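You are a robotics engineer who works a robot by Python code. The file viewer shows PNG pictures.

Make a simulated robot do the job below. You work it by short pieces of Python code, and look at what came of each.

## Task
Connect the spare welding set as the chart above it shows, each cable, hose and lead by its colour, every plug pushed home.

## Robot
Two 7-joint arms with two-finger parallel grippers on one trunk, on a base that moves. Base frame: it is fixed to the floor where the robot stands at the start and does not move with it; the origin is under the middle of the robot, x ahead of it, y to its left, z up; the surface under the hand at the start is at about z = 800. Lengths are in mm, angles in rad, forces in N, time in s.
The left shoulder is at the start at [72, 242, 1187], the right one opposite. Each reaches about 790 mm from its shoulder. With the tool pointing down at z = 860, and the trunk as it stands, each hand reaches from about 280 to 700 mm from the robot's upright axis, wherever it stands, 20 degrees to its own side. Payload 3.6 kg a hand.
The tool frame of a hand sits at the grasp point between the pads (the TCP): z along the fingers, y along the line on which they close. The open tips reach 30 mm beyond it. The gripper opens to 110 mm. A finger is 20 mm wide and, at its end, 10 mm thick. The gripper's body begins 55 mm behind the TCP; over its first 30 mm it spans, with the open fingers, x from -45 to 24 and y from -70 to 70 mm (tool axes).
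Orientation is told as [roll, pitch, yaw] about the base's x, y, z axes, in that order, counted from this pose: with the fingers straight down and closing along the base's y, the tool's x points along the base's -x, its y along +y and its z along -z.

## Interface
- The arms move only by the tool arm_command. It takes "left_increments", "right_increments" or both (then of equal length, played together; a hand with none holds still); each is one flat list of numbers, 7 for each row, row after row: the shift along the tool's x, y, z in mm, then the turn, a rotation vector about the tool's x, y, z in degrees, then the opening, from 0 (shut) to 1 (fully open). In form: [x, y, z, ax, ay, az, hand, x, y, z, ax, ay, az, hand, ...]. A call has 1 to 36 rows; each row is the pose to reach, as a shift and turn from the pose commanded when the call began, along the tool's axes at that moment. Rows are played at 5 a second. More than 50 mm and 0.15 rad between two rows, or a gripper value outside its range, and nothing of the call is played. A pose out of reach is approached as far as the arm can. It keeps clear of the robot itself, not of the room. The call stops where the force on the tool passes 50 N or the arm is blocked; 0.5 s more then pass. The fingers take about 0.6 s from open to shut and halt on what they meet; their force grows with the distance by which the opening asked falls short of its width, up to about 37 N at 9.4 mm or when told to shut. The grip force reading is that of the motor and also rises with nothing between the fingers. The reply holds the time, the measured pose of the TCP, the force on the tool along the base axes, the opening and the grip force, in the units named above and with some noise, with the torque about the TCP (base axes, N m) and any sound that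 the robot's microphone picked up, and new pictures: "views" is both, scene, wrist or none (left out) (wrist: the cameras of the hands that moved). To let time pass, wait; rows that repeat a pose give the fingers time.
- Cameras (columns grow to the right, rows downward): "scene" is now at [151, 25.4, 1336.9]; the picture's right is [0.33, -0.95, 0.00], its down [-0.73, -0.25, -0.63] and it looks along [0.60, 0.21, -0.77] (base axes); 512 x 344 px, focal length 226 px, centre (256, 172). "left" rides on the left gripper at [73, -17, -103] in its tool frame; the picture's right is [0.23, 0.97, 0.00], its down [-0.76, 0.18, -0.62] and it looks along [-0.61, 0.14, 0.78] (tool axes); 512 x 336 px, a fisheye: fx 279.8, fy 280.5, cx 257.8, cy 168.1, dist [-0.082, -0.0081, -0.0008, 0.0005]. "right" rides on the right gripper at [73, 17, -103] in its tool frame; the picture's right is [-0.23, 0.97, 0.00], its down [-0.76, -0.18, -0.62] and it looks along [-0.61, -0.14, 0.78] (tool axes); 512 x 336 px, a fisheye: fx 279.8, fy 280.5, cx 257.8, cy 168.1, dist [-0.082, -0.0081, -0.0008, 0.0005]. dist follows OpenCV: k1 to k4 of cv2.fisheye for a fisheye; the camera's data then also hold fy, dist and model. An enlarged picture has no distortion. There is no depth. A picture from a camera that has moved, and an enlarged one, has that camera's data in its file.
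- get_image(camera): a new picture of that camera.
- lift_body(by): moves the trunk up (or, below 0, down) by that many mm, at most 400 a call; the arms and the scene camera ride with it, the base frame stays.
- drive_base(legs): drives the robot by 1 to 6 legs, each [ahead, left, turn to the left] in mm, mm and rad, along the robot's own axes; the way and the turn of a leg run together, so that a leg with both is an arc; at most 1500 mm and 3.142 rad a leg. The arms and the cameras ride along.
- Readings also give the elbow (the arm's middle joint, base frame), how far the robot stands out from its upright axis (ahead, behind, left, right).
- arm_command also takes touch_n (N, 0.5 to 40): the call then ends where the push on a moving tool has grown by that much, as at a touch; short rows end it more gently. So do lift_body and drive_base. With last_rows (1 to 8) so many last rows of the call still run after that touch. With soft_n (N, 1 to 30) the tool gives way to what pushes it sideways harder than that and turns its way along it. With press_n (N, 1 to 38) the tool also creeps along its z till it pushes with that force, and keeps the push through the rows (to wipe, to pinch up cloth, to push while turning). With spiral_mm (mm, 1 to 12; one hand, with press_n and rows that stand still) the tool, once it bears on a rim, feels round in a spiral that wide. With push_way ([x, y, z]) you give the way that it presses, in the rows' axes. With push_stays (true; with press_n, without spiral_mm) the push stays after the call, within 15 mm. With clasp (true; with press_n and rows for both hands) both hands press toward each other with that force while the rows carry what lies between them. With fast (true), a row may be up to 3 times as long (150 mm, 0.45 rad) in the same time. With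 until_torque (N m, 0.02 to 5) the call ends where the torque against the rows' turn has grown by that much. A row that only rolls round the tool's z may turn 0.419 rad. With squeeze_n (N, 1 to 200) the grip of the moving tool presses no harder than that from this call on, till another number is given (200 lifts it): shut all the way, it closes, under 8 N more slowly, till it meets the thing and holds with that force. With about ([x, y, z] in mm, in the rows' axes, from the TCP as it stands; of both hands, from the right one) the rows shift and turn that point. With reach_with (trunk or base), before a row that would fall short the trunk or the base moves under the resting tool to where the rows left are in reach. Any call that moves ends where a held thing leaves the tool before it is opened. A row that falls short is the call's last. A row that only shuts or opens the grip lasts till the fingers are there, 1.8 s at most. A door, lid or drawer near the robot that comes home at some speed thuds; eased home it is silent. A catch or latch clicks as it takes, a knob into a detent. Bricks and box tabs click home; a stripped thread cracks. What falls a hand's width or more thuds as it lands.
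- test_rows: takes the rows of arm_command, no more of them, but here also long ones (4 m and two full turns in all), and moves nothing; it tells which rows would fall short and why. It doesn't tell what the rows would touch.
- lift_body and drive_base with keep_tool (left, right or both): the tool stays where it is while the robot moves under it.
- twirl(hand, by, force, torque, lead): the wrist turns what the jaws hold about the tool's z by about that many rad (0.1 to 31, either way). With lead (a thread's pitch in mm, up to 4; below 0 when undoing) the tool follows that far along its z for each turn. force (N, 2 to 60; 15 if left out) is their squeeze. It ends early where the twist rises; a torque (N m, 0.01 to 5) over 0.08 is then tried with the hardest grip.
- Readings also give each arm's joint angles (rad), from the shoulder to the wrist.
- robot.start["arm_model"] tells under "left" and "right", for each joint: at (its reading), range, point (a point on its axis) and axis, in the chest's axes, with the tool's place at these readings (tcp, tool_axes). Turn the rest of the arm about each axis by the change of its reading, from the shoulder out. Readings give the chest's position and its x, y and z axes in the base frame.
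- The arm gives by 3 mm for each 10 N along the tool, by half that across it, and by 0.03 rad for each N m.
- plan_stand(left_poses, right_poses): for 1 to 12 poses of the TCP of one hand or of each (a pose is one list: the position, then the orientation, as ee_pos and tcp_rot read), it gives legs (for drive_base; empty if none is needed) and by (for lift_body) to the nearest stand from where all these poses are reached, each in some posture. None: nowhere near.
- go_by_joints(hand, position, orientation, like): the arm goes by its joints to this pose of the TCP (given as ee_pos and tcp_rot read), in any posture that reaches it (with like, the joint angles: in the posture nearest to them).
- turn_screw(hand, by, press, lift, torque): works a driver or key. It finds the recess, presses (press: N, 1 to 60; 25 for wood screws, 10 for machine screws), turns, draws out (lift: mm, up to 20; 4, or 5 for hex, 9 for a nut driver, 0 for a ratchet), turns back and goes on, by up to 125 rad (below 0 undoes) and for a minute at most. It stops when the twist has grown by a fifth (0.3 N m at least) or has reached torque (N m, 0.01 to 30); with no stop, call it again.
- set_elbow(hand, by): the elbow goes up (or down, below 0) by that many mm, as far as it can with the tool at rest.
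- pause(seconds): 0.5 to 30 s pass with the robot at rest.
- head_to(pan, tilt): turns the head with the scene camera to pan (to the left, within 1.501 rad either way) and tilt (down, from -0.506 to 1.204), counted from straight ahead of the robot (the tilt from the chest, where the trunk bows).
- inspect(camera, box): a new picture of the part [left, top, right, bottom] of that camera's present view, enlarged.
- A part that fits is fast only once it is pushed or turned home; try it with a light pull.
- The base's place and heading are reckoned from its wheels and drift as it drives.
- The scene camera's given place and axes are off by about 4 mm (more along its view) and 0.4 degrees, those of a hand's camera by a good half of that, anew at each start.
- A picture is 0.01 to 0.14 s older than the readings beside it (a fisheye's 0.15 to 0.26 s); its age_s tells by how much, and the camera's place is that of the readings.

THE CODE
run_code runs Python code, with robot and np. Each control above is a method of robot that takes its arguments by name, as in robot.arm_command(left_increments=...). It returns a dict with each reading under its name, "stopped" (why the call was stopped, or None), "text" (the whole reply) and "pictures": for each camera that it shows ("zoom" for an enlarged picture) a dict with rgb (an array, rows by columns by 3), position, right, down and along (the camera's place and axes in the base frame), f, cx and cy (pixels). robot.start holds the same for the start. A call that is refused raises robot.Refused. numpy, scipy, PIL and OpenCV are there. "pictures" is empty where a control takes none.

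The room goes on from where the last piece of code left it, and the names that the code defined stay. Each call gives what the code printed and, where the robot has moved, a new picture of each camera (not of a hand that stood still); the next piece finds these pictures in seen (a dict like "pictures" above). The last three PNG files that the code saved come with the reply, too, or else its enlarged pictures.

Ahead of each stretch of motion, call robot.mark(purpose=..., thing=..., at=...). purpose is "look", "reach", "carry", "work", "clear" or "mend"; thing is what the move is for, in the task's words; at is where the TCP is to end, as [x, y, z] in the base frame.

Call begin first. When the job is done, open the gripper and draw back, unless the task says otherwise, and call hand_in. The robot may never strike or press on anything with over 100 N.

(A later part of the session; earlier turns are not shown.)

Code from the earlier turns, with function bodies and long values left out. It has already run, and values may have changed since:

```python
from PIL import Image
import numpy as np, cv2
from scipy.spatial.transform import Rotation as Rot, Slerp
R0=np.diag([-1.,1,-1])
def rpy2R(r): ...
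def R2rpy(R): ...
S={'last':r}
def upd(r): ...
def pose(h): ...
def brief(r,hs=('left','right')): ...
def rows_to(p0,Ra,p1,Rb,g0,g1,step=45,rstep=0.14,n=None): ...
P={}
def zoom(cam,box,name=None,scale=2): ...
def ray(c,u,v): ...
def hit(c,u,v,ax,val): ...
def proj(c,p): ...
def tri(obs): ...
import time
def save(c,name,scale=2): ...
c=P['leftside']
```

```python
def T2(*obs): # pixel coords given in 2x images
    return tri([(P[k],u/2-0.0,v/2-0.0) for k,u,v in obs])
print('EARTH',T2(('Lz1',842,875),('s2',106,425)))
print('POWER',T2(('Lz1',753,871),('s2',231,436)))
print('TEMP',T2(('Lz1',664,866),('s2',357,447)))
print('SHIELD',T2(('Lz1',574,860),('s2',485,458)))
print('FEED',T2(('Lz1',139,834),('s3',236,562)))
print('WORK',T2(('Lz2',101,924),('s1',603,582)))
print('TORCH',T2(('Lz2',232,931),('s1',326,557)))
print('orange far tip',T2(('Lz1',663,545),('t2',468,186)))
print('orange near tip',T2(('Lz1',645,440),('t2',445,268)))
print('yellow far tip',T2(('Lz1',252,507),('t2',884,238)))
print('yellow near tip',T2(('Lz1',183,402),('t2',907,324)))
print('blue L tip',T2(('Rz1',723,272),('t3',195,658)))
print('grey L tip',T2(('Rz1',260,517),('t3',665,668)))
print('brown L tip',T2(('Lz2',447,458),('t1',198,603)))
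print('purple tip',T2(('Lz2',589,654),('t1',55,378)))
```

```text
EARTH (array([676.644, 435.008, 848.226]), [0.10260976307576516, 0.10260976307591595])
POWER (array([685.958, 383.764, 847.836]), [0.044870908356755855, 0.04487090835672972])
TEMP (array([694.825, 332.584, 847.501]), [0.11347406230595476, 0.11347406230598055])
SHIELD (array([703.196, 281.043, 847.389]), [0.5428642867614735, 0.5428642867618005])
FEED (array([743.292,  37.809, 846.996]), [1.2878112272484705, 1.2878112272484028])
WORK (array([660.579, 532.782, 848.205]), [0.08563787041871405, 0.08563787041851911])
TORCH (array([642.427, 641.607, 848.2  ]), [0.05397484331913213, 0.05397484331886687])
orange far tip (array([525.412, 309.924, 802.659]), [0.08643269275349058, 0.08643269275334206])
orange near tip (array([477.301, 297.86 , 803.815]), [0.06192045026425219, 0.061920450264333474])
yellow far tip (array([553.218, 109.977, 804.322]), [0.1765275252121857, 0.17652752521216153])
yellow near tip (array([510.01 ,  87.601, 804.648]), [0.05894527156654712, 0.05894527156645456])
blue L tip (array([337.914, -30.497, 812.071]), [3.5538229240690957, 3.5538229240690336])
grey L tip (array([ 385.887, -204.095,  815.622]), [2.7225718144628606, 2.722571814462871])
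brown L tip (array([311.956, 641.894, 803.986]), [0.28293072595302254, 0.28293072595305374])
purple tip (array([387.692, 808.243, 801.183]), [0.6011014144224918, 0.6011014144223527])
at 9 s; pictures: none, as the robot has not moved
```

```python
from scipy.optimize import least_squares
AM=robot.start['arm_model']
def rotm(a,t):
    a=np.array(a,float);a=a/np.linalg.norm(a)
    K=np.array([[0,-a[2],a[1]],[a[2],0,-a[0]],[-a[1],a[0],0]])
    return np.eye(3)+np.sin(t)*K+(1-np.cos(t))*K@K
def fk_chest(h,q):
    m=AM[h];R=np.eye(3);t=np.zeros(3);pts=[];axs=[]
    for i in range(7):
        p=np.array(m['point'][i]);pts.append(R@p+t);axs.append(R@np.array(m['axis'][i]))
        Ri=rotm(m['axis'][i],q[i]-m['at'][i])
        t=R@(p-Ri@p)+t;R=R@Ri
    return R@np.array(m['tcp'])+t,R@np.array(m['tool_axes']).T,np.array(pts),np.array(axs)
def chest(r=None):
    r=r or S['last'];return np.array(r['chest position'],float),np.array(r['chest axes']).T
def fk(h,q,ch=None):
    c,C=ch or chest();p,R,pts,axs=fk_chest(h,q)
    return c+C@p,C@R,c+pts@C.T,axs@C.T
for h in ('left','right'):
    p,R,pts,axs=fk(h,S['last'][h+'_joint angles']);print(h,p,R2rpy(R),pts[3],pose(h)[0],S['last'][h+'_elbow'])
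def ik(h,p,R,q0,ch=None,wq=3.0,elbow=None):
    lo,hi=np.array(AM[h]['range']).T
    q0=np.clip(np.array(q0,float),lo+1e-3,hi-1e-3)
    def f(q):
        pp,RR,pts,_=fk(h,q,ch)
        e=[pp-p,200*Rot.from_matrix(RR@R.T).as_rotvec(),wq*0.1*(q-q0)]
        if elbow is not None: e.append([0.01*(pts[3][2]-elbow)])
        return np.concatenate(e)
    s=least_squares(f,q0,bounds=(lo,hi),max_nfev=60)
    return s.x,np.linalg.norm(s.fun[:6])
def Rtool(yaw,tilt): # plug points along heading yaw; fingers lean toward it by tilt (deg)
    return rotm([0,0,1],np.radians(yaw))@rotm([0,1,0],-np.radians(tilt))@R0
print(Rtool(0,35),R2rpy(Rtool(0,35)))
c0,C0=chest(robot.start)
ch=(c0+np.array([50,170,0]),C0)   # table frame
def trace(h,q,wps,n=8,ch=ch):
    out=[]
    for (p0,y0,t0),(p1,y1,t1) in zip(wps[:-1],wps[1:]):
        em=0
        for s in np.linspace(0,1,n+1)[1:]:
            q,e=ik(h,np.array(p0)*(1-s)+np.array(p1)*s,Rtool(y0+(y1-y0)*s,t0+(t1-t0)*s),q,ch);em=max(em,e)
        print(h,p1,y1,'err %.1f'%em,np.round(q,2),'elbow',np.round(fk(h,q,ch)[2][3]))
    return q
qr=S['last']['right_joint angles'];ql=S['last']['left_joint angles']
for yw in (-180,180):
    trace('right',qr,[((360,0,1123),0,0),((360,-86,825),yw,35),((400,-86,950),yw,35),((690,57,870),0,35)])
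for yw in (-180,180):
    trace('left',ql,[((465,578,1193),0,0),((450,580,825),yw,35),((480,560,950),yw,35),((690,416,870),0,35)])
```

```text
left [ 415.712  409.221 1193.343] [-0.001  0.002  0.002] [ 170.12   525.503 1284.217] [ 415.9  409.5 1192.9] [169.0, 521.4, 1280.9]
right [ 310.213 -169.546 1124.348] [ 0.004 -0.001  0.013] [ 274.671 -456.458 1288.747] [ 310.3 -169.4 1123.4] [273.3, -457.6, 1287.2]
[[-0.819  0.     0.574]
 [ 0.     1.     0.   ]
 [-0.574  0.    -0.819]] [ 0.    -0.611  0.   ]
right (360, -86, 825) -180 err 5.3 [ 0.7   0.82 -0.93  1.87 -2.8   2.58 -0.12] elbow [ 257. -283. 1000.]
right (400, -86, 950) -180 err 0.0 [ 1.11  0.87 -1.05  1.9  -2.68  2.86 -0.22] elbow [ 310. -294. 1073.]
right (690, 57, 870) 0 err 0.0 [ 1.48  0.38 -1.74  1.36 -2.67  1.2  -2.2 ] elbow [ 412. -161. 1113.]
right (360, -86, 825) 180 err 225.9 [ 2.56 -0.4  -2.57  2.51 -2.59  0.06 -3.  ] elbow [ 326.   65. 1380.]
right (400, -86, 950) 180 err 217.8 [ 2.97 -0.4  -2.57  2.46 -2.86 -0.64 -2.52] elbow [ 233.   65. 1446.]
right (690, 57, 870) 0 err 236.9 [ 1.77  0.27 -2.22  1.36 -2.37  0.9  -1.85] elbow [ 429. -131. 1184.]
left (450, 580, 825) -180 err 0.0 [ 1.53  0.93 -1.99  1.31  2.45 -1.91 -2.2 ] elbow [ 324.  645. 1137.]
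left (480, 560, 950) -180 err 0.0 [ 1.86  0.92 -2.07  1.4   2.76 -2.21 -1.95] elbow [ 330.  645. 1203.]
left (690, 416, 870) 0 err 0.0 [ 1.75  0.61 -2.17  1.46  1.17 -0.79  1.51] elbow [ 391.  571. 1179.]
left (450, 580, 825) 180 err 117.4 [ 1.69  0.83 -2.57  1.08  2.86 -1.42  3.  ] elbow [ 343.  631. 1157.]
left (480, 560, 950) 180 err 160.4 [ 1.99  0.86 -2.57  1.18  2.86 -1.6   3.  ] elbow [ 335.  639. 1222.]
left (690, 416, 870) 0 err 116.5 [ 1.92  0.47 -2.51  1.46  1.15 -0.57  1.67] elbow [ 406.  537. 1222.]
at 9 s; pictures: none, as the robot has not moved
```

```python
PSI=np.radians(9.5); RT=rotm([0,0,1],PSI)
def tT(p): return RT.T@np.array(p,float)
def tB(p): return RT@np.array(p,float)
def pl(name,k,tip,boot,z=804):
    a=tT(hit(P[k],tip[0]/2,tip[1]/2,2,z));b=tT(hit(P[k],boot[0]/2,boot[1]/2,2,z));d=a-b
    print(name,'tip',a[:2],'boot end',b[:2],'len %.1f yaw %.1f'%(np.linalg.norm(d),np.degrees(np.arctan2(d[1],d[0]))))
pl('blackL','t1',(513,147),(541,208),808);pl('blackR','t1',(567,128),(600,187),808)
pl('brownL','t1',(199,601),(228,481),808);pl('brownR','t1',(342,564),(366,449),808)
pl('purpF','t1',(153,249),(258,245));pl('purpN','t1',(55,378),(185,365))
pl('orF','t2',(468,186),(355,172));pl('orN','t2',(445,268),(327,254))
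pl('yeF','t2',(884,238),(768,256));pl('yeN','t2',(907,324),(787,342))
pl('grL','t2',(79,650),(111,508));pl('grR','t2',(235,646),(238,506))
pl('redL','t2',(315,598),(395,470));pl('redR','t2',(411,648),(487,514))
pl('blL','t3',(195,657),(199,514));pl('blR','t3',(330,685),(324,539))
pl('gyL','t3',(665,667),(623,528));pl('gyR','t3',(797,669),(740,533))
pl('whF','Rz1',(173,894),(270,852));pl('whN','Rz1',(104,821),(203,777))
def dia(k,a,b,z=804):
    o,d1=ray(P[k],a[0]/2,a[1]/2);_,d2=ray(P[k],b[0]/2,b[1]/2);m=hit(P[k],(a[0]+b[0])/4,(a[1]+b[1])/4,2,z)
    return np.linalg.norm(m-o)*np.arccos(d1@d2)
print('blue',dia('t3',(176,575),(218,575)),'grey',dia('t3',(622,592),(660,584)),'brown',dia('Lz2',(340,558),(379,556),808),'green',dia('t2',(214,565),(260,565)),'orange',dia('Lz1',(702,426),(702,461)),'yellow',dia('Lz1',(228,369),(238,404)))
print('pin blue',dia('t3',(186,640),(204,640)),'pin brown',dia('Lz2',(347,515),(364,515),808))
P['bk']=zoom('scene',[92,132,136,162],'a.png')
```

```text
blackL tip [685.288 609.157] boot end [644.441 569.214] len 57.1 yaw 44.4
blackR tip [703.141 589.626] boot end [662.857 548.237] len 57.8 yaw 45.8
brownL tip [412.424 577.759] boot end [468.665 607.414] len 63.6 yaw -152.2
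brownR tip [436.428 532.223] boot end [492.529 559.948] len 62.6 yaw -153.7
purpF tip [595.155 745.639] boot end [604.671 696.561] len 50.0 yaw 101.0
purpN tip [513.572 729.945] boot end [528.691 676.941] len 55.1 yaw 105.9
orF tip [568.416 218.376] boot end [569.522 275.138] len 56.8 yaw -91.1
orN tip [519.852 214.898] boot end [520.216 271.275] len 56.4 yaw -90.4
yeF tip [564.225  17.093] boot end [546.606  69.168] len 55.0 yaw -71.3
yeN tip [517.85    2.254] boot end [501.272  53.799] len 54.1 yaw -72.2
grL tip [329.206 298.879] boot end [385.958 312.99 ] len 58.5 yaw -166.0
grR tip [338.58  241.213] boot end [393.698 262.556] len 59.1 yaw -158.8
redL tip [360.758 217.978] boot end [417.793 204.847] len 58.5 yaw 167.0
redR tip [346.782 175.088] boot end [403.849 161.882] len 58.6 yaw 167.0
blL tip [327.485 -87.19 ] boot end [385.912 -89.199] len 58.5 yaw 178.0
blR tip [ 324.103 -139.36 ] boot end [ 382.173 -141.118] len 58.1 yaw 178.3
gyL tip [ 348.591 -270.655] boot end [ 403.919 -266.614] len 55.5 yaw -175.8
gyR tip [ 354.801 -321.992] boot end [ 408.339 -315.014] len 54.0 yaw -172.6
whF tip [ 516.76  -385.716] boot end [ 510.44 -329.48] len 56.6 yaw -83.6
whN tip [ 462.83  -396.065] boot end [ 457.69  -341.033] len 55.3 yaw -84.7
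blue 16.964463166538803 grey 14.689488874822668 brown 22.489835932496923 green 16.893095825922607 orange 15.0998323344145 yellow 14.205087228153236
pin blue 7.045871349065981 pin brown 9.63135675093957
at 9 s; pictures: a.png
```

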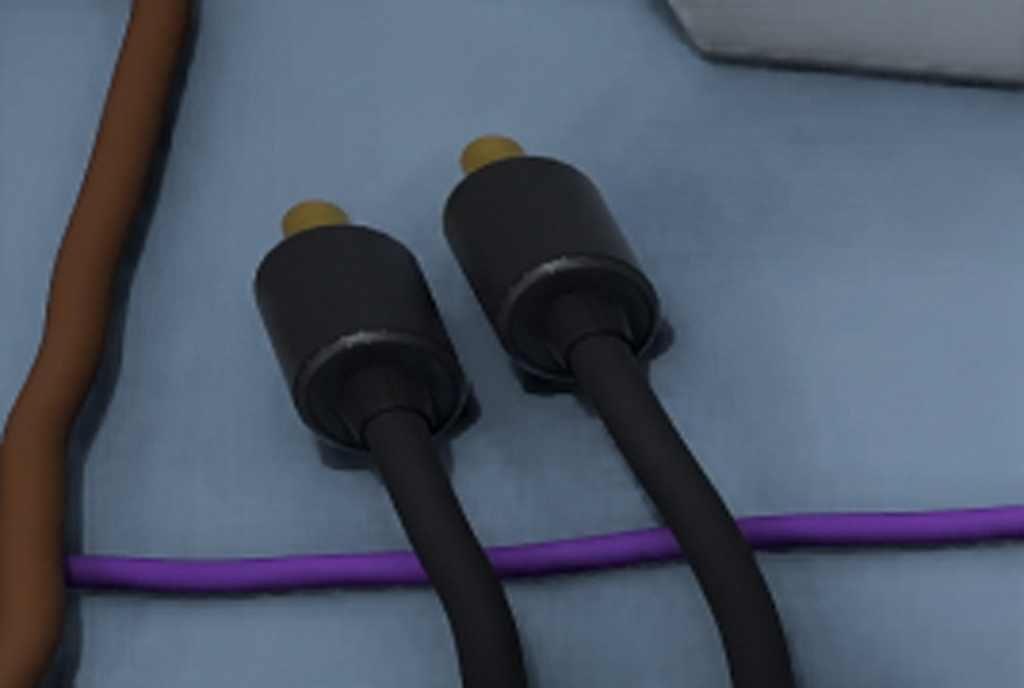

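```python
def leg_to(X,Y,psi=PSI):
    x,y,th=S['last']['robot x, y, heading']
    d=rotm([0,0,1],-th)@(tB([X,Y,0])-np.array([x,y,0]));t=psi-th
    if abs(t)<1e-4: return [float(d[0]),float(d[1]),float(t)]
    M=np.array([[np.sin(t),-(1-np.cos(t))],[1-np.cos(t),np.sin(t)]])/t
    a=np.linalg.solve(M,d[:2]);return [float(a[0]),float(a[1]),float(t)]
leg=leg_to(40,140);print(leg)
robot.mark(purpose="reach", thing="red cable", at=[float(v) for v in tB([348,-31,1123])])
r=upd(robot.drive_base(legs=[leg]))
print(r['text'])
P['S1a']=r['pictures']['scene']
```

```text
[26.273589212967583, 141.55642497276847, 0.16580627893946132]
t: 10.6
left_ee_pos: [355.6, 613.7, 1194.5]
left_tcp_rot: [0.001, 0.0, 0.167]
left_contact_force: [-0.5, -0.4, 0.2]
left_moment: [0.02, -0.02, 0.02]
left_grip_width: 110.2
left_grip_force: 0.1
left_joint angles: [2.597, 1.201, -2.025, 1.754, 2.861, -2.416, 1.466]
left_elbow: [92.4, 692.6, 1286.5]
right_ee_pos: [346.7, 24.7, 1123.8]
right_tcp_rot: [0.007, -0.001, 0.176]
right_contact_force: [0.1, -1.0, -0.1]
right_moment: [-0.02, 0.01, 0.03]
right_grip_width: 109.8
right_grip_force: 0.1
right_joint angles: [2.176, 0.86, -1.536, 2.381, -1.73, 1.963, -2.26]
right_elbow: [357.4, -261.5, 1288.9]
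the right forearm leant on something, up to 9 N
trunk travel left (down, up): [-303.0, 461.0]
robot x, y, heading: [13.1, 143.2, 0.161]
stands out: [464.0, 300.0, 592.0, 523.0]
chest position: [64.5, 153.3, 1190.0]
chest axes: [[0.9757, 0.164, -0.1454], [-0.1657, 0.9862, 0.0006], [0.1435, 0.0236, 0.9894]]
head pan, tilt: [0.3, 0.852]
stops so far: 1
at 11 s; pictures: scene, right, left
```

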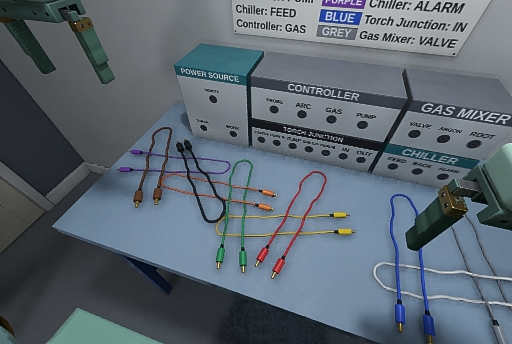

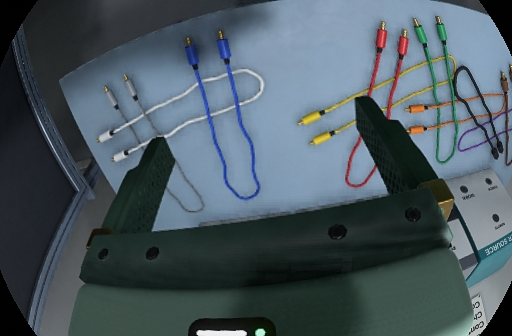

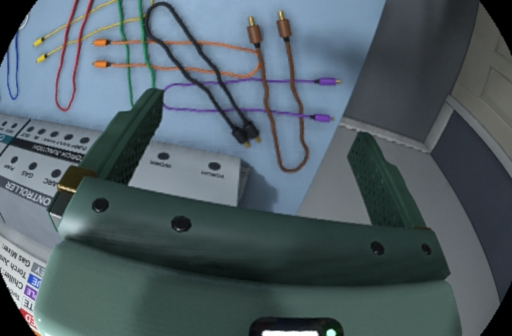

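```python
robot.mark(purpose="look", thing="sockets and cables", at=[346.7,24.7,1123.8])
r=upd(robot.head_to(pan=0.0, tilt=0.85))
P['S1b']=r['pictures']['scene']
# nominal socket list in table frame
XP=739.1
SO={}
for n,k,u,v in [('REMOTE','s1',329,277),('TORCH','s1',326,557),('WORK','s1',603,582),('PROBE','s2',125,161),('ARC','s2',344,177),('GAS','s2',569,194),('PUMP','s2',798,211),
  ('EARTH','s2',106,425),('POWER','s2',231,436),('TEMP','s2',357,447),('SHIELD','s2',485,458),('PURGE','s2',614,470),('IN','s2',745,481),('OUT','s2',878,493),
  ('VALVE','s3',300,261),('ARGON','s3',516,277),('ROOT','s3',736,293),('FEED','s3',236,562),('BACK','s3',425,578),('ALARM','s3',617,595)]:
    o,d=ray(P[k],u/2,v/2);o=tT(o);d=tT(d);SO[n]=o+d*(XP-o[0])/d[0];print(n,SO[n])
def camT(c):
    c=dict(c)
    for k in('position','right','down','along'): c[k]=tT(c[k])
    return c
def rectify(c,org,ex,ey,w,h,res):
    # c in table frame; picture of the plane org+ex*a+ey*b, centred on org
    a=(np.arange(w)-(w-1)/2)*res;b=(np.arange(h)-(h-1)/2)*res
    A,B=np.meshgrid(a,b);pts=np.array(org)+A.reshape(-1,1)*np.array(ex)+B.reshape(-1,1)*np.array(ey)
    uv=proj(c,pts).astype(np.float32)-0.5
    return cv2.remap(c['rgb'],uv[:,0].reshape(h,w),uv[:,1].reshape(h,w),cv2.INTER_CUBIC)
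YAW={'left':0.,'right':0.}
def poseT(h):
    p,R=pose(h);e=Rot.from_matrix(RT.T@R@R0).as_euler('xyz');y=np.degrees(e[2]);y+=360*np.round((YAW[h]-y)/360)
    return np.array([*tT(p),y,-np.degrees(e[1]),np.degrees(e[0])])
def RofT(v): return RT@Rot.from_euler('xyz',np.radians([v[5],-v[4],v[3]])).as_matrix()@R0
def curve(h,wps,g0,step=45,rstep=0.135,ease=True,blend=0.5):
    s0=poseT(h);W=[np.array([*s0,g0])]+[np.array([*w[:5],0,w[5]],float) for w in wps]
    pts=[W[0]]
    for i in range(1,len(W)-1):
        fa=1.0*blend if i==1 else 0.5*min(1,2*blend); fb=1.0*blend if i==len(W)-2 else 0.5*min(1,2*blend)
        a=W[i]+(W[i-1]-W[i])*fa;b=W[i]+(W[i+1]-W[i])*fb
        pts+=[pts[-1]*(1-t)+a*t for t in np.linspace(0,1,12)[1:]]
        pts+=[(1-t)**2*a+2*t*(1-t)*W[i]+t*t*b for t in np.linspace(0,1,25)[1:]]
    l=pts[-1];pts+=[l*(1-t)+W[-1]*t for t in np.linspace(0,1,25)[1:]]
    pts=np.array(pts);d=np.diff(pts,axis=0)
    ds=np.maximum(np.linalg.norm(d[:,:3],axis=1)/step,np.radians(np.linalg.norm(d[:,3:6],axis=1))/rstep)+1e-9
    s=np.concatenate([[0],np.cumsum(ds)]);L=s[-1]
    if ease and L>1.5:
        n=int(np.ceil(L+1.0));w=np.ones(n);w[0]=0.55;w[-1]=0.45
    else:
        n=int(max(1,np.ceil(L)));w=np.ones(n)
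    t=np.cumsum(w)/w.sum()*L
    return np.array([[np.interp(x,s,pts[:,j]) for j in range(7)] for x in t])
def rowsof(h,cv):
    p0,Ra=pose(h);rows=[];prev=np.zeros(3)
    for v in cv:
        rv=Rot.from_matrix(Ra.T@RofT(v)).as_rotvec()
        n=np.linalg.norm(rv)
        if n>1e-6:
            alt=rv*(n-2*np.pi)/n
            if np.linalg.norm(alt-prev)<np.linalg.norm(rv-prev): rv=alt
        prev=rv
        rows+=list(Ra.T@(tB(v[:3])-p0))+list(np.degrees(rv))+[float(np.clip(v[6]/110,0,1))]
    return [round(float(x),4) for x in rows]
G={'left':110.,'right':110.}
def test(h,wps,**k):
    cv=curve(h,wps,G[h],**k);print(len(cv),'rows',robot.test_rows(**{h+'_increments':rowsof(h,cv)})['text']);return cv
def go(h,wps,mark=None,step=45,rstep=0.135,blend=0.5,ease=True,tail=0,**kw):
    cv=curve(h,wps,G[h],step=step,rstep=rstep,blend=blend,ease=ease)
    if tail: cv=np.vstack([cv]+[cv[-1:]]*tail)
    if mark: robot.mark(purpose=mark[0],thing=mark[1],at=[round(float(x),1) for x in tB(cv[-1][:3])])
    r=upd(robot.arm_command(**{h+'_increments':rowsof(h,cv)},**kw));G[h]=cv[-1][6];YAW[h]=cv[-1][3]
    st(h);return r
def st(h):
    r=S['last'];ex=[l for l in r['text'].split('\n') if not any(l.startswith(x) for x in('t:','left_','right_','trunk travel','robot x','stands out','chest ','head pan','stops so far','left joints allow','right joints allow'))]
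    print('t',r['t'],h,np.round(poseT(h),1),'F',np.round(tT(r[h+'_contact_force']),1),'w',r[h+'_grip_width'],'gf',r[h+'_grip_force'],'q',np.round(r[h+'_joint angles'],2),'el',np.round(tT(r[h+'_elbow'])),ex)
ZT=795.5
def dirv(y): return np.array([np.cos(np.radians(y)),np.sin(np.radians(y)),0])
def zax(y,t): return dirv(y)*np.sin(np.radians(t))-np.array([0,0,np.cos(np.radians(t))])
tip=np.array([346.8,175.1,0]);yw=-193
gp=tip-dirv(yw)*(16+28.5);gp[2]=ZT+32
pre=gp-zax(yw,35)*70
print(gp,pre)
cv=test('right',[[*(pre+[0,-20,110]),-140,28,50],[*pre,yw,35,34]])
```

```text
REMOTE [739.1   471.835 968.878]
TORCH [739.1   526.339 848.6  ]
WORK [739.1   416.283 848.41 ]
PROBE [739.1   281.458 970.115]
ARC [739.1   201.411 970.404]
GAS [739.1   120.914 970.474]
PUMP [739.1    40.697 970.661]
EARTH [739.1   317.244 848.394]
POWER [739.1   264.959 848.449]
TEMP [739.1   212.871 848.549]
SHIELD [739.1   160.58  848.739]
PURGE [739.1   108.534 848.463]
IN [739.1    56.294 848.786]
OUT [739.1     3.894 848.691]
VALVE [739.1   -85.246 970.98 ]
ARGON [ 739.1   -150.751  971.145]
ROOT [ 739.1   -216.243  971.412]
FEED [739.1   -85.682 848.778]
BACK [ 739.1   -151.305  849.133]
ALARM [ 739.1   -216.997  849.153]
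[390.159 165.09  827.5  ] [429.281 156.058 884.841]
27 rows every row is in reach
at 12 s; pictures: scene
```

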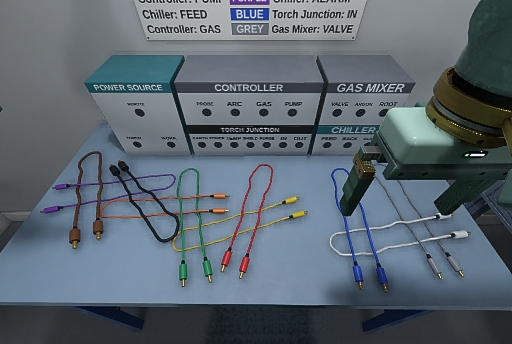

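```python
def zoomat(cam,pT,half,name=None,scale=2,c=None):
    c=c or robot.get_image(camera=cam)['pictures'][cam]
    u,v=proj(c,tB(pT))[0];H,W=c['rgb'].shape[:2]
    hh=half if cam!='scene' else half*344/512
    u=np.clip(u,half,W-half);v=np.clip(v,hh,H-hh)
    z=zoom(cam,[u-half,v-hh,u+half,v+hh],name,scale)
    z['tcp']={h:(np.array(S['last'][h+'_ee_pos']),np.array(S['last'][h+'_tcp_rot'])) for h in('left','right')};z['cam']=cam
    return z
P['S1s1']=zoomat('scene',[739,440,900],50);P['S1s2']=zoomat('scene',[739,160,900],62);P['S1s3']=zoomat('scene',[739,-110,900],50)
P['S1p1']=zoomat('scene',[380,230,804],50)
P['S1R']=zoomat('right',[400,190,804],60)
r=go('right',[[*(pre+[0,-20,110]),-140,28,50],[*pre,yw,35,34]],mark=('reach','red cable, first plug'),views='both')
P['g1']=zoomat('right',[*(tip-dirv(yw)*30)[:2],804],70,'a.png')
```

```text
t 18.3 right [ 429.6  158.2  885.2 -192.5   35.2    0.1] F [ 0.8 -0.8  0.6] w 34.8 gf 0.2 q [ 1.28  0.15 -1.4   1.33 -2.11  2.06  0.7 ] el [ 395. -119. 1057.] []
at 18 s; pictures: scene, right, a.png
```

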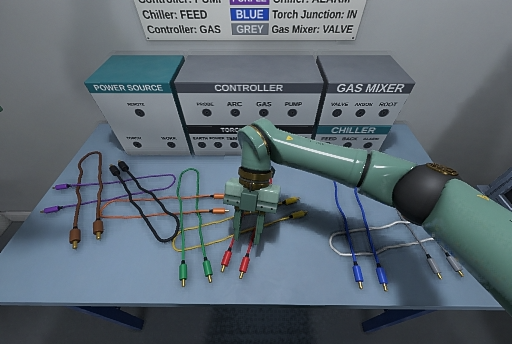

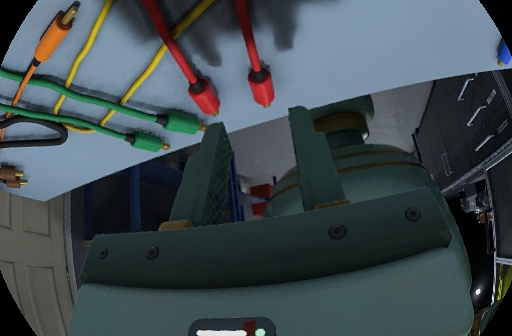

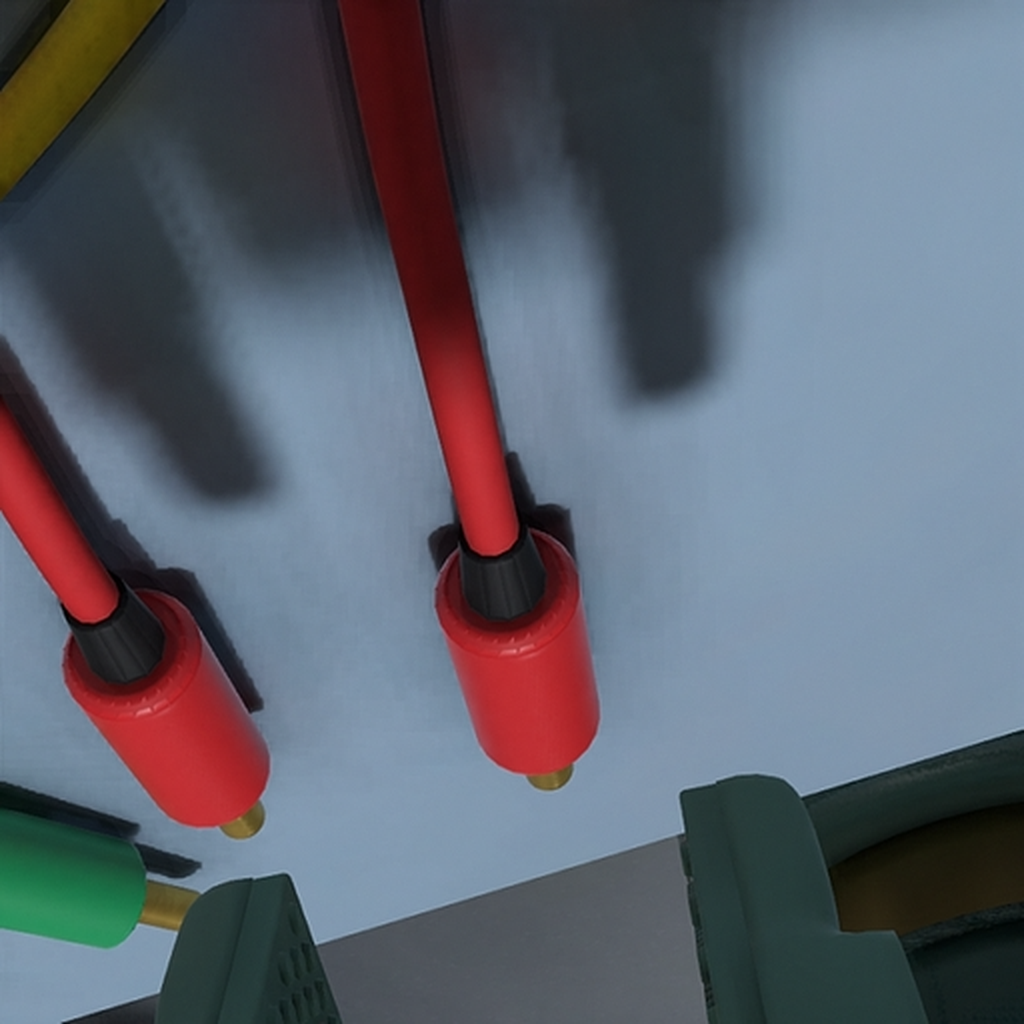

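```python
P['g1s']=zoomat('scene',[400,170,830],40)
def plug_pts(face,yaw,pitch,dm):
    # face: centre of the body's front face (table frame). dm: r,Lb,rp,Lp,Lboot
    r_,Lb,rp,Lp,Lo=dm
    a=dirv(yaw)*np.cos(np.radians(pitch))+np.array([0,0,np.sin(np.radians(pitch))]);u=dirv(yaw+90);w=np.cross(a,u)
    t=np.linspace(0,2*np.pi,48,endpoint=False);C=np.outer(np.cos(t),u)+np.outer(np.sin(t),w)
    ring=lambda s,rad: np.array(face)+a*s+C*rad
    body=np.vstack([ring(0,r_-1),ring(-1,r_),ring(-Lb+1,r_),ring(-Lb,r_-1)])
    pin=np.vstack([ring(0,rp)]+[ring(Lp-rp+rp*np.sin(x),rp*np.cos(x)) for x in np.linspace(0,1.5,6)])
    boot=np.vstack([ring(-Lb,r_*0.62),ring(-Lb-Lo,r_*0.45)])
    return body,pin,boot,ring(-Lb,r_-1)
def hull(uv): return cv2.convexHull(uv.astype(np.float32))[:,0]
def overlay(c,name,plugs=(),hands=(),pts=(),scale=2,crop=None):
    im=cv2.resize(c['rgb'],None,fx=scale,fy=scale,interpolation=cv2.INTER_CUBIC).copy();ct=camT(c)
    def poly(uv,col): cv2.polylines(im,[np.round((uv*scale-0.5)*16).astype(np.int32)],True,col,1,cv2.LINE_AA,4)
    for pg in plugs:
        b,pn,bo,rr=plug_pts(*pg)
        for q in(b,pn,bo): poly(hull(proj(ct,q)),(0,255,255))
    for h,w in hands:
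        p,rp=c['tcp'][h];R=rpy2R(rp)
        for s in(-1,1):
            q=np.array([[10,s*w/2,-20],[10,s*w/2,30],[-10,s*w/2,30],[-10,s*w/2,-20]])@R.T+p
            poly(proj(c,q),(255,255,0))
    for p in pts:
        u,v=proj(ct,p)[0]*scale;cv2.drawMarker(im,(int(u),int(v)),(255,0,255),cv2.MARKER_CROSS,14,1)
    if crop: im=im[crop[1]:crop[3],crop[0]:crop[2]]
    if name: Image.fromarray(im).save(name)
    return im
dm=(8.5,32,3.5,16,10)
face=tip-dirv(yw)*16;face[2]=804
overlay(P['g1'],'a.png',[(face,yw,0,dm)],[('right',34.8)])
overlay(P['g1s'],'b.png',[(face,yw,0,dm)],[('right',34.8)])
```

```text
at 18 s; pictures: a.png, b.png
```

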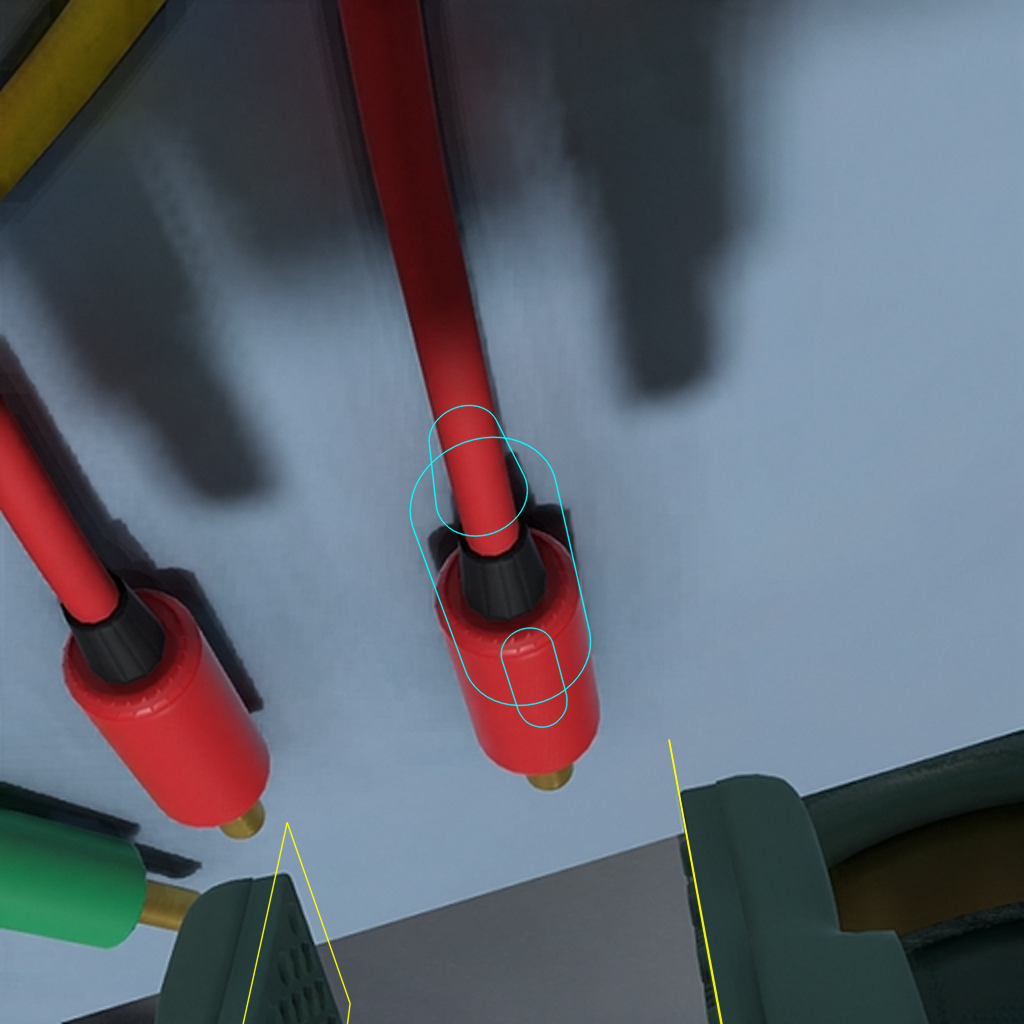

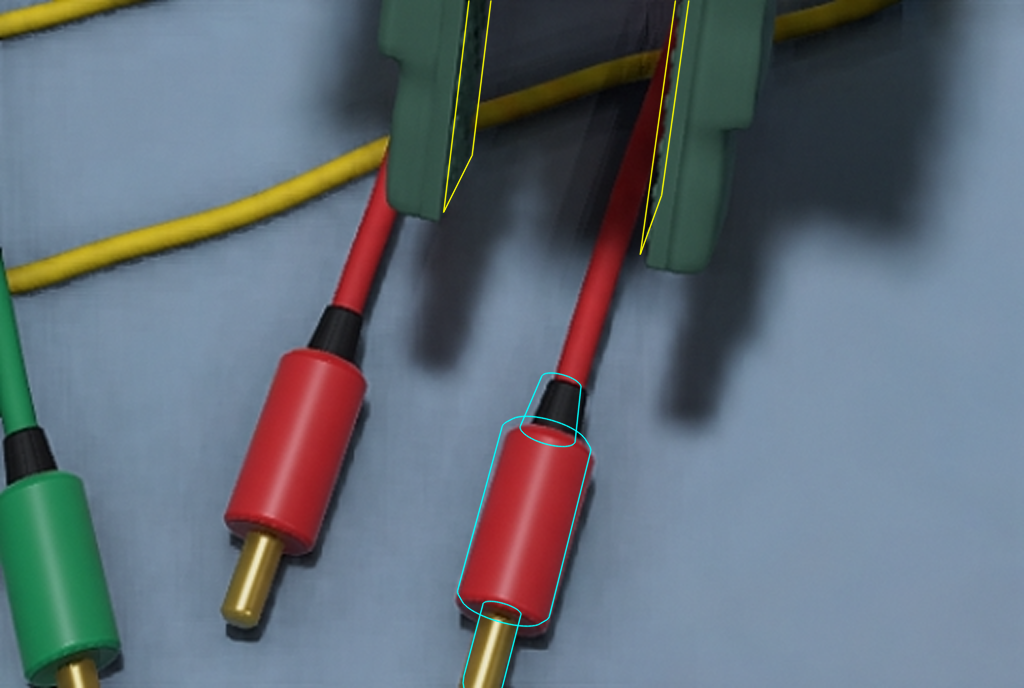

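```python
from scipy import ndimage as ndi
def find_socket(c,p,res=0.25,n=220,show=False):
    ct=camT(c);uv=proj(ct,p)[0];H,W=c['rgb'].shape[:2]
    if (np.array(p)-ct['position'])@ct['along']<10 or not(3<uv[0]<W-3 and 3<uv[1]<H-3): return None
    org=np.array(p,float)
    for it in range(2):
        im=rectify(ct,org,[0,-1,0],[0,0,-1],n,n,res);g=cv2.GaussianBlur(im.astype(np.float32).mean(2),(0,0),1.0)
        yy,xx=np.mgrid[:n,:n];rr=np.hypot(xx-(n-1)/2,yy-(n-1)/2)*res
        bg=np.percentile(g[rr<22],80);fg=np.percentile(g[rr<22],15)
        m=ndi.binary_fill_holes(g<(bg+fg)/2);m=ndi.binary_opening(m,iterations=10);lab,k=ndi.label(m)
        if k==0: return None
        l=lab[n//2,n//2]
        if l==0: return None
        mm=lab==l;cs=cv2.findContours(mm.astype(np.uint8),cv2.RETR_EXTERNAL,cv2.CHAIN_APPROX_NONE)[0][0][:,0].astype(float)
        f=lambda x:np.hypot(cs[:,0]-x[0],cs[:,1]-x[1])-x[2]
        s=least_squares(f,[*cs.mean(0),56],loss='soft_l1',f_scale=1.0);x=s.x
        org=org+np.array([0,-(x[0]-(n-1)/2)*res,-(x[1]-(n-1)/2)*res])
    rms=np.sqrt(np.mean(s.fun**2))*res
    if rms>0.8 or not 12<x[2]*res<17: return None
    return proj(ct,org)[0],org,x[2]*res,rms
pics={'s1':('scene',0,'A'),'s2':('scene',0,'A'),'s3':('scene',0,'A'),'t1':('scene',0,'A'),'t2':('scene',0,'A'),'t3':('scene',0,'A'),
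 'z_left':('scene',0,'B'),'z_right':('scene',0,'B'),'Lz1':('left',0,'C'),'Lz2':('left',0,'C'),'Rz1':('right',0,'D'),
 'S1s1':('scene',1,'E'),'S1s2':('scene',1,'E'),'S1s3':('scene',1,'E'),'S1p1':('scene',1,'E'),'S1R':('right',1,'F'),'g1':('right',1,'G'),'g1s':('scene',1,'H')}
OBS=[]
for k in pics:
    l=[]
    for n,p in SO.items():
        o=find_socket(P[k],p)
        if o is not None: OBS.append(('sock',k,n,o[0]));l.append('%s(%.1f,%.1f r%.1f)'%(n,*(o[1]-p)[1:],o[2]))
    print(k,' '.join(l))
PL={'brownL':(412.4,577.8,-152.2,'big'),'brownR':(436.4,532.2,-153.7,'big'),'purpF':(595.2,745.6,101,'sm'),'purpN':(513.6,729.9,105.9,'sm'),'orF':(568.4,218.4,-91.1,'sm'),'orN':(519.9,214.9,-90.4,'sm'),
'yeF':(564.2,17.1,-71.3,'sm'),'yeN':(517.9,2.3,-72.2,'sm'),'grL':(329.2,298.9,-166,'mid'),'grR':(338.6,241.2,-158.8,'mid'),'redL':(360.8,218,167,'mid'),'redR':(346.8,175.1,167,'mid'),'blL':(327.5,-87.2,178,'mid'),'blR':(324.1,-139.4,178.3,'mid')}
DM={'big':(11.5,32,4.8,20,10),'mid':(8.5,32,3.5,16,10),'sm':(7.5,32,3,14,10)}
ANG=np.linspace(0,2*np.pi,16,endpoint=False);DIRS=np.stack([np.cos(ANG),np.sin(ANG)])
def seg_body(c,face,yaw,dm,seed=None):
    ct=camT(c);cen=np.array(face)-dirv(yaw)*dm[1]/2;H,W=c['rgb'].shape[:2]
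    if (cen-ct['position'])@ct['along']<10: return None
    u,v=proj(ct,cen)[0] if seed is None else seed
    rpx=dm[0]*ct['f']/((cen-ct['position'])@ct['along'])
    if not(2.2*rpx<u<W-2.2*rpx and 2.2*rpx<v<H-2.2*rpx): return None
    im=cv2.resize(c['rgb'],None,fx=2,fy=2,interpolation=cv2.INTER_CUBIC).astype(np.float32)
    ch_=(im+3)/(im.sum(2,keepdims=True)+9)
    k=max(2,int(rpx));U,V=int(u*2),int(v*2);fg=np.median(im[V-k:V+k,U-k:U+k].reshape(-1,3),0)
    K=int(rpx*8);bg=np.median(im[max(0,V-K):V+K,max(0,U-K):U+K].reshape(-1,3),0)
    f=fg/fg.sum();b=bg/bg.sum()
    if np.linalg.norm(f-b)<0.12: return None
    t=((ch_-b)@(f-b))/((f-b)@(f-b));off=np.linalg.norm(ch_-b-t[...,None]*(f-b),axis=2)/np.linalg.norm(f-b)
    m=(t>0.4)&(off<0.3*np.maximum(t,1))&(im.sum(2)>0.35*fg.sum());m=ndi.binary_fill_holes(m)
    m=cv2.morphologyEx(m.astype(np.uint8),cv2.MORPH_OPEN,cv2.getStructuringElement(cv2.MORPH_ELLIPSE,(int(rpx*0.8)*2+1,)*2)) if seed is None else m
    lab,_=ndi.label(m);l=lab[V,U]
    if l==0: return None
    ys,xs=np.nonzero(lab==l);return (np.stack([xs+.5,ys+.5],1)/2@DIRS).max(0)+0.25
for k in pics:
    l=[]
    for n,(x,y,yaw,cl) in PL.items():
        dm=DM[cl];face=np.array([x,y,798+dm[0]])-dirv(yaw)*dm[3]
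        if k=='g1' and n not in('redR','redL'): continue
        s=seg_body(P[k],face,yaw,dm,seed={'redR':(268,355),'redL':(100,385)}[n] if k=='g1' else None)
        if s is None: continue
        mod=(proj(camT(P[k]),plug_pts(face,yaw,0,dm)[0])@DIRS).max(0);d=s-mod;wd=(d[:8]+d[8:])
        sc=P[k]['f']/np.linalg.norm(face-tT(P[k]['position']))
        if np.abs(wd).max()/sc<5: OBS.append(('plug',k,n,s));l.append('%s(%.1f)'%(n,wd.mean()/sc))
        else: l.append('[%s x]'%n)
    print(k,' '.join(l))
```

```text
s1 REMOTE(-0.1,-0.3 r13.0) TORCH(0.1,-0.7 r13.0) WORK(0.1,-0.4 r13.0) PROBE(0.1,-0.1 r13.0) EARTH(-0.0,-0.1 r13.0)
s2 PROBE(0.1,-0.2 r13.0) ARC(-0.1,-0.3 r13.0) GAS(0.1,-0.2 r13.0) PUMP(-0.0,-0.2 r13.0) EARTH(-0.1,-0.2 r12.9) POWER(0.1,-0.1 r13.0) TEMP(0.1,-0.2 r13.0) SHIELD(0.1,-0.3 r13.1) PURGE(-0.1,0.0 r13.0) IN(-0.1,-0.2 r13.0) OUT(-0.0,-0.0 r13.0)
s3 VALVE(0.0,-0.3 r13.0) ARGON(-0.0,-0.3 r13.0) ROOT(-0.1,-0.5 r13.0) FEED(-0.1,-0.1 r13.0) BACK(-0.1,-0.4 r13.0) ALARM(0.0,-0.3 r13.0)
t1 TORCH(0.1,-0.8 r13.0) WORK(0.1,-0.4 r12.9)
t2 
t3 
z_left REMOTE(-2.2,-1.7 r12.9) TORCH(-2.2,-2.0 r12.9) WORK(-2.0,-2.0 r12.9) PROBE(-1.7,-2.0 r12.9) ARC(-1.9,-2.3 r13.0) GAS(-1.8,-2.3 r13.0) PUMP(-2.0,-2.6 r13.0) EARTH(-2.0,-1.9 r12.9) POWER(-1.7,-2.2 r12.9) TEMP(-1.8,-2.4 r13.0) SHIELD(-1.7,-2.5 r13.0) PURGE(-2.1,-2.5 r13.0) IN(-2.1,-2.8 r13.1) OUT(-2.1,-2.8 r13.1)
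z_right GAS(-1.7,-2.3 r13.0) PUMP(-2.0,-2.6 r13.0) SHIELD(-1.7,-2.6 r13.1) PURGE(-2.0,-2.5 r13.0) IN(-2.0,-2.8 r13.0) OUT(-2.0,-2.8 r13.0) VALVE(-2.2,-3.0 r13.0) ARGON(-2.6,-3.2 r13.1) ROOT(-2.9,-3.4 r13.1) FEED(-2.4,-3.2 r13.0) BACK(-2.6,-3.7 r13.0) ALARM(-2.7,-3.7 r13.1)
Lz1 EARTH(0.4,0.8 r12.7) POWER(0.7,0.4 r12.7) TEMP(0.9,-0.1 r12.7) SHIELD(1.0,-0.7 r12.8) FEED(0.6,-2.4 r12.8)
Lz2 TORCH(-0.3,1.8 r12.6) WORK(0.2,1.2 r12.6)
Rz1 
S1s1 REMOTE(-1.7,0.9 r13.0) TORCH(-1.7,0.9 r12.9) WORK(-1.4,0.7 r12.9) EARTH(-1.3,0.6 r13.0)
S1s2 PROBE(-1.1,0.5 r13.0) ARC(-1.2,0.1 r13.0) GAS(-1.1,-0.1 r13.0) PUMP(-1.4,-0.3 r13.0) EARTH(-1.2,0.6 r12.9) POWER(-1.0,0.4 r13.0) TEMP(-1.0,0.2 r13.0) SHIELD(-1.1,-0.1 r13.1) PURGE(-1.4,-0.0 r13.0) IN(-1.5,-0.5 r13.0) OUT(-1.5,-0.5 r13.0)
S1s3 OUT(-1.6,-0.6 r13.1) VALVE(-1.8,-0.8 r13.0) ARGON(-2.2,-1.1 r13.1) FEED(-2.0,-1.0 r13.0) BACK(-2.4,-1.6 r13.1)
S1p1 
S1R 
g1 
g1s 
s1 
s2 
s3 
t1 [brownL x] [brownR x] [purpF x] [purpN x]
t2 orF(-0.9) orN(-1.1) yeF(-0.5) yeN(-0.4) grL(-2.6) grR(-1.4) redL(-0.4) redR(-1.2)
t3 blL(-1.3) blR(-1.7)
z_left 
z_right 
Lz1 [orF x] orN(0.5) yeF(-2.2) yeN(-2.0) redL(-0.5)
Lz2 [brownL x] [brownR x] [purpF x] [purpN x]
Rz1 blL(-2.0) blR(-1.7)
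S1s1 
S1s2 
S1s3 
S1p1 grL(-2.7) grR(-2.1) redL(-1.0) redR(-1.4)
S1R [orN x] [grL x] grR(-2.7) redL(-2.5) redR(-2.2)
g1 redL(-2.5) redR(-2.3)
g1s redL(-1.2) redR(-1.1)
at 18 s; pictures: none, as the robot has not moved
```

```python
TCPS={'Lz1':('left',np.array([415.9,409.5,1192.9]),np.array([-0.003,0.002,0.001])),'Rz1':('right',np.array([310.3,-169.4,1123.4]),np.array([0.004,0.001,0.012]))}
FO=[('g1','right',(1,-17.4),(288,875)),('g1','right',(1,17.4),(682,795)),('g1s','right',(-1,-17.4),(440,220)),('g1s','right',(-1,17.4),(648,265)),('Rz1','right',(1,54.9),(716,563)),('Lz1','left',(1,-55.1),(553,615))]
def corr(c,x):
    # x: 3 shift (mm, camera axes), 3 rot (mrad, camera axes)
    A=np.stack([c['right'],c['down'],c['along']],1).astype(float);d=dict(c)
    d['position']=np.array(c['position'])+A@x[:3];B=A@Rot.from_rotvec(np.array(x[3:6])*1e-3).as_matrix()
    d['right'],d['down'],d['along']=B.T;return d
UN={'PS':['REMOTE','TORCH','WORK'],'CT':['PROBE','ARC','GAS','PUMP'],'TJ':['EARTH','POWER','TEMP','SHIELD','PURGE','IN','OUT'],'GM':['VALVE','ARGON','ROOT'],'CH':['FEED','BACK','ALARM']}
UPPER=['REMOTE']+UN['CT']+UN['GM']
SO0={k:v.copy() for k,v in SO.items()}
EXTRA=[]
def bundle(verbose=True):
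    names={};x0=[];sig=[]
    def add(n,v,s):
        names[n]=slice(len(x0),len(x0)+len(v));x0.extend(v);sig.extend(s)
    add('scene',[0]*6,[3,3,5,5,5,5]);add('left',[0]*6,[2,2,3,3,3,3]);add('right',[0]*6,[2,2,3,3,3,3])
    ref=max(v[1] for v in pics.values())
    for s in set(v[1] for v in pics.values()):
        if s!=ref: add('st%d'%s,[0,0,0],[4,4,6])
    for g in set(v[2] for v in pics.values()): add('g'+g,[0]*6,[.3,.3,.3,1,1,1])
    add('panel',[739,0,848,970,798],[20,30,20,20,20]);add('fing',[10,30],[.7,.7])
    for n in SO0: add('S'+n,[0,SO0[n][1],0],[.3,10,.2])
    for n,(x,y,yaw,cl) in PL.items():
        if any(o[0]=='plug' and o[2]==n for o in OBS): add('P'+n,[*(np.array([x,y,0])-dirv(yaw)*DM[cl][3])[:2]],[20,20])
    x0=np.array(x0,float);sig=np.array(sig,float)
    def sock(x,n):
        pn=x[names['panel']];s=x[names['S'+n]]
        return np.array([pn[0]+pn[1]*1e-3*(s[1]-150)+s[0],s[1],(pn[3] if n in UPPER else pn[2])+s[2]])
    def world(x,p,s):
        if s==ref: return p
        v=x[names['st%d'%s]];c=np.array([600,150,0]);return (p-c)@rotm([0,0,1],v[2]*1e-3).T+c+np.array([v[0],v[1],0])
    def f(x,split=False):
        C={k:corr(P[k],x[names[v[0]]]+x[names['g'+v[2]]]) for k,v in pics.items()};CT={k:camT(c) for k,c in C.items()};e=[]
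        for o in OBS:
            k=o[1];c=CT[k]
            if o[0]=='sock':
                p=world(x,sock(x,o[2]),pics[k][1]);sc=np.linalg.norm(p-c['position'])/c['f']
                e.append((proj(c,p)[0]-o[3])*sc/0.3)
            elif o[0]=='plug':
                _,_,yaw,cl=PL[o[2]];dm=DM[cl];p=world(x,np.array([*x[names['P'+o[2]]],x[names['panel']][4]+dm[0]]),pics[k][1]);sc=np.linalg.norm(p-c['position'])/c['f']
                d=(proj(c,plug_pts(p,yaw,0,dm)[0])@DIRS).max(0)-o[3];e.append(DIRS@d/8*sc/0.7)
        for k,h,(sx,y),uv in FO:
            p,rp=TCPS[k][1:] if k in TCPS else P[k]['tcp'][h];fg=x[names['fing']]
            q=p+rpy2R(rp)@np.array([sx*fg[0],y,fg[1]]);sc=np.linalg.norm(q-C[k]['position'])/C[k]['f']
            e.append((proj(C[k],q)[0]-np.array(uv)/2)*sc/0.6)
        for fn in EXTRA: e.append(np.atleast_1d(fn(x,names,sock,world)))
        if split: return e
        return np.concatenate(e+[(x-x0)/sig])
    s=least_squares(f,x0,x_scale=sig,loss='soft_l1',f_scale=2.0,max_nfev=15);x=s.x
    cov=np.linalg.inv(s.jac.T@s.jac);sd=np.sqrt(np.diag(cov))
    if verbose:
        for n in names:
            if n[0] not in 'SPg': print(n,np.round(x[names[n]],1),'+-',np.round(sd[names[n]],1))
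        e=f(x,True);print('rms',np.sqrt(np.mean(np.concatenate(e)**2)),'fing',[np.round(v,1) for v in e[len(OBS):]])
    return {n:x[sl] for n,sl in names.items()},{n:sock(x,n) for n in SO0}
t0=time.time();B,SOe=bundle();print(time.time()-t0)
for n in SOe: print(n,np.round(SOe[n],1),end='; ')
print({n:np.round(B[n],1) for n in B if n[0]=='P'})
```

```text
scene [ 1.7  0.3  2.7  1.4 -2.8  4.3] +- [0.8 0.7 1.  1.6 1.5 1.3]
left [-0.2  0.5 -1.2 -0.8 -0.9  0.6] +- [0.7 0.9 1.1 2.  1.8 1.6]
right [-0.5 -4.2 -1.8  1.6 -1.3 -2.1] +- [0.6 0.8 1.4 2.4 2.2 2.4]
st0 [-0.   0.6  3.5] +- [0.6 0.6 1.4]
panel [739.6   9.  848.9 970.1 800.9] +- [1.  2.3 1.3 1.1 0.9]
fing [10. 30.] +- [0.6 0.6]
rms 0.35185852944798984 fing [array([ 1.6, -0. ]), array([-0.9,  0.1]), array([1.4, 0.3]), array([-1.6, -0.6]), array([ 0.5, -0.6]), array([0. , 0.1])]
30.254316568374634
REMOTE [742.1 469.6 969.8]; TORCH [743.  525.4 848.9]; WORK [742.  415.  848.8]; PROBE [740.9 279.6 970.2]; ARC [740.1 199.4 970.1]; GAS [739.4 119.2 970.1]; PUMP [738.7  39.  970.1]; EARTH [741.2 315.8 848.9]; POWER [740.7 263.6 848.9]; TEMP [740.2 211.5 848.9]; SHIELD [739.7 159.4 848.9]; PURGE [739.2 107.2 848.9]; IN [738.7  55.1 848.9]; OUT [738.3   3.  848.9]; VALVE [737.5 -86.3 970.1]; ARGON [ 736.9 -151.5  970.1]; ROOT [ 736.3 -216.7  970.1]; FEED [737.4 -86.2 848.8]; BACK [ 736.8 -151.4  848.8]; ALARM [ 736.2 -216.6  848.8]; {'PorF': array([567.7, 229.9]), 'PorN': array([519.1, 225.7]), 'PyeF': array([559. ,  27.8]), 'PyeN': array([513.4,  12.8]), 'PgrL': array([346.5, 301.1]), 'PgrR': array([354.5, 245.8]), 'PredL': array([375.5, 213.5]), 'PredR': array([361.6, 171.2]), 'PblL': array([341.7, -85.1]), 'PblR': array([ 337.7, -136.3])}
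at 18 s; pictures: none, as the robot has not moved
```

```python
CAL={k:B[k].copy() for k in('scene','left','right')}
SO={k:v.copy() for k,v in SOe.items()}
def cc(c,cam=None): return corr(c,CAL[cam or c['cam']])
ZT=800.5
face=np.array([361.6,171.2,ZT+8.5]);yw=-193
gp=face-dirv(yw)*28.5;gp[2]=ZT+30.3
r=go('right',[[*(gp+[0,0,6]-dirv(yw)*1),yw,35,32]],mark=('reach','red cable, first plug'),step=30)
r=go('right',[[*(gp-[0,0,4]),yw,35,32]],step=2,touch_n=3)
print(r['text'])
```

```text
t 19.5 right [ 389.9  164.1  835.8 -193.1   34.8   -0.1] F [ 0.  -0.9  0.3] w 32.1 gf 0.0 q [ 1.15  0.16 -1.43  1.41 -2.16  1.95  0.81] el [ 373. -123. 1022.] []
t 21.2 right [ 389.4  165.7  830.8 -193.2   35.     0.1] F [-1.3 -0.6  1.7] w 32.0 gf 0.0 q [ 1.14  0.15 -1.43  1.39 -2.16  1.94  0.8 ] el [ 371. -121. 1018.] ["stopped in row 6 (right hand): the force on the tool changed by as much as was asked; the commanded pose now lies on the row's line, as far along as the tool got"]
t: 21.2
left_ee_pos: [356.6, 615.1, 1193.6]
left_tcp_rot: [0.001, 0.0, 0.167]
left_contact_force: [-0.1, -0.3, -1.7]
left_moment: [0.0, 0.0, 0.02]
left_grip_width: 110.2
left_grip_force: 0.1
left_joint angles: [2.595, 1.201, -2.023, 1.756, 2.859, -2.414, 1.464]
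left_elbow: [96.1, 688.8, 1285.1]
right_ee_pos: [356.7, 227.7, 830.8]
right_tcp_rot: [0.001, -0.611, 3.077]
right_contact_force: [-1.2, -0.8, 1.7]
right_moment: [0.01, 0.02, 0.04]
right_grip_width: 32.0
right_grip_force: 0.0
right_joint angles: [1.14, 0.154, -1.433, 1.391, -2.161, 1.937, 0.803]
right_elbow: [386.4, -58.2, 1017.6]
right joints allow a turn about the tool's z of: [2.443, -3.84]
trunk travel left (down, up): [-303.0, 460.0]
robot x, y, heading: [13.1, 143.0, 0.161]
stands out: [516.0, 300.0, 593.0, 325.0]
chest position: [65.1, 153.9, 1189.1]
chest axes: [[0.9758, 0.1639, -0.1449], [-0.1657, 0.9862, -0.0001], [0.1429, 0.0241, 0.9894]]
head pan, tilt: [0.002, 0.852]
stops so far: 1
stopped in row 6 (right hand): the force on the tool changed by as much as was asked; the commanded pose now lies on the row's line, as far along as the tool got
at 21 s; pictures: scene, right
```

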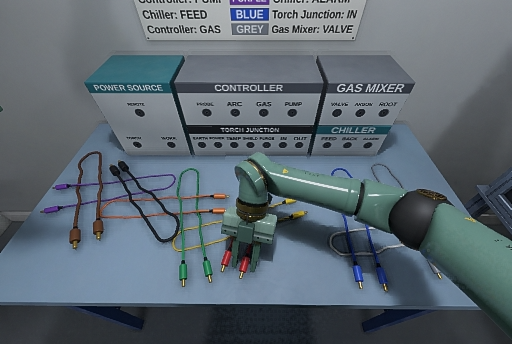

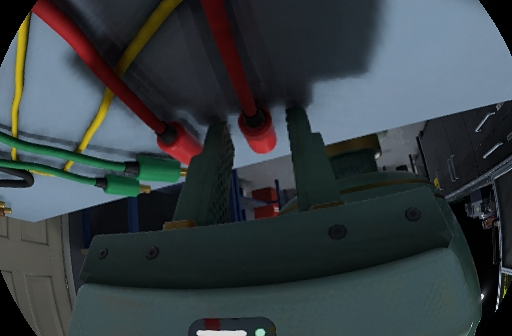

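```python
p=poseT('right')
r=go('right',[[p[0],p[1]-0.5,832.0,yw,35,0]],mark=('reach','red cable, first plug'),tail=3)
P['h1']=zoomat('right',face-dirv(yw)*15,55);P['h1s']=zoomat('scene',face-dirv(yw)*10,30)
w=r['right_grip_width']
a=overlay(cc(P['h1']),None,[(face,yw,0,dm)],[('right',w+1)],scale=1.5)
b=overlay(cc(P['h1s']),None,[(face,yw,0,DM['mid'])],[('right',w+1)],scale=1.5)
a=overlay(cc(P['h1']),'a.png',[(face,yw,0,DM['mid'])],[('right',w+1)],scale=1.5)
Image.fromarray(b).save('b.png')
```

```text
t 22.1 right [ 389.5  163.4  831.7 -193.2   35.     0.1] F [-0.2  0.6 -0.1] w 15.3 gf 37.0 q [ 1.14  0.16 -1.43  1.4  -2.16  1.94  0.8 ] el [ 372. -125. 1020.] []
at 22 s; pictures: scene, right, a.png, b.png
```

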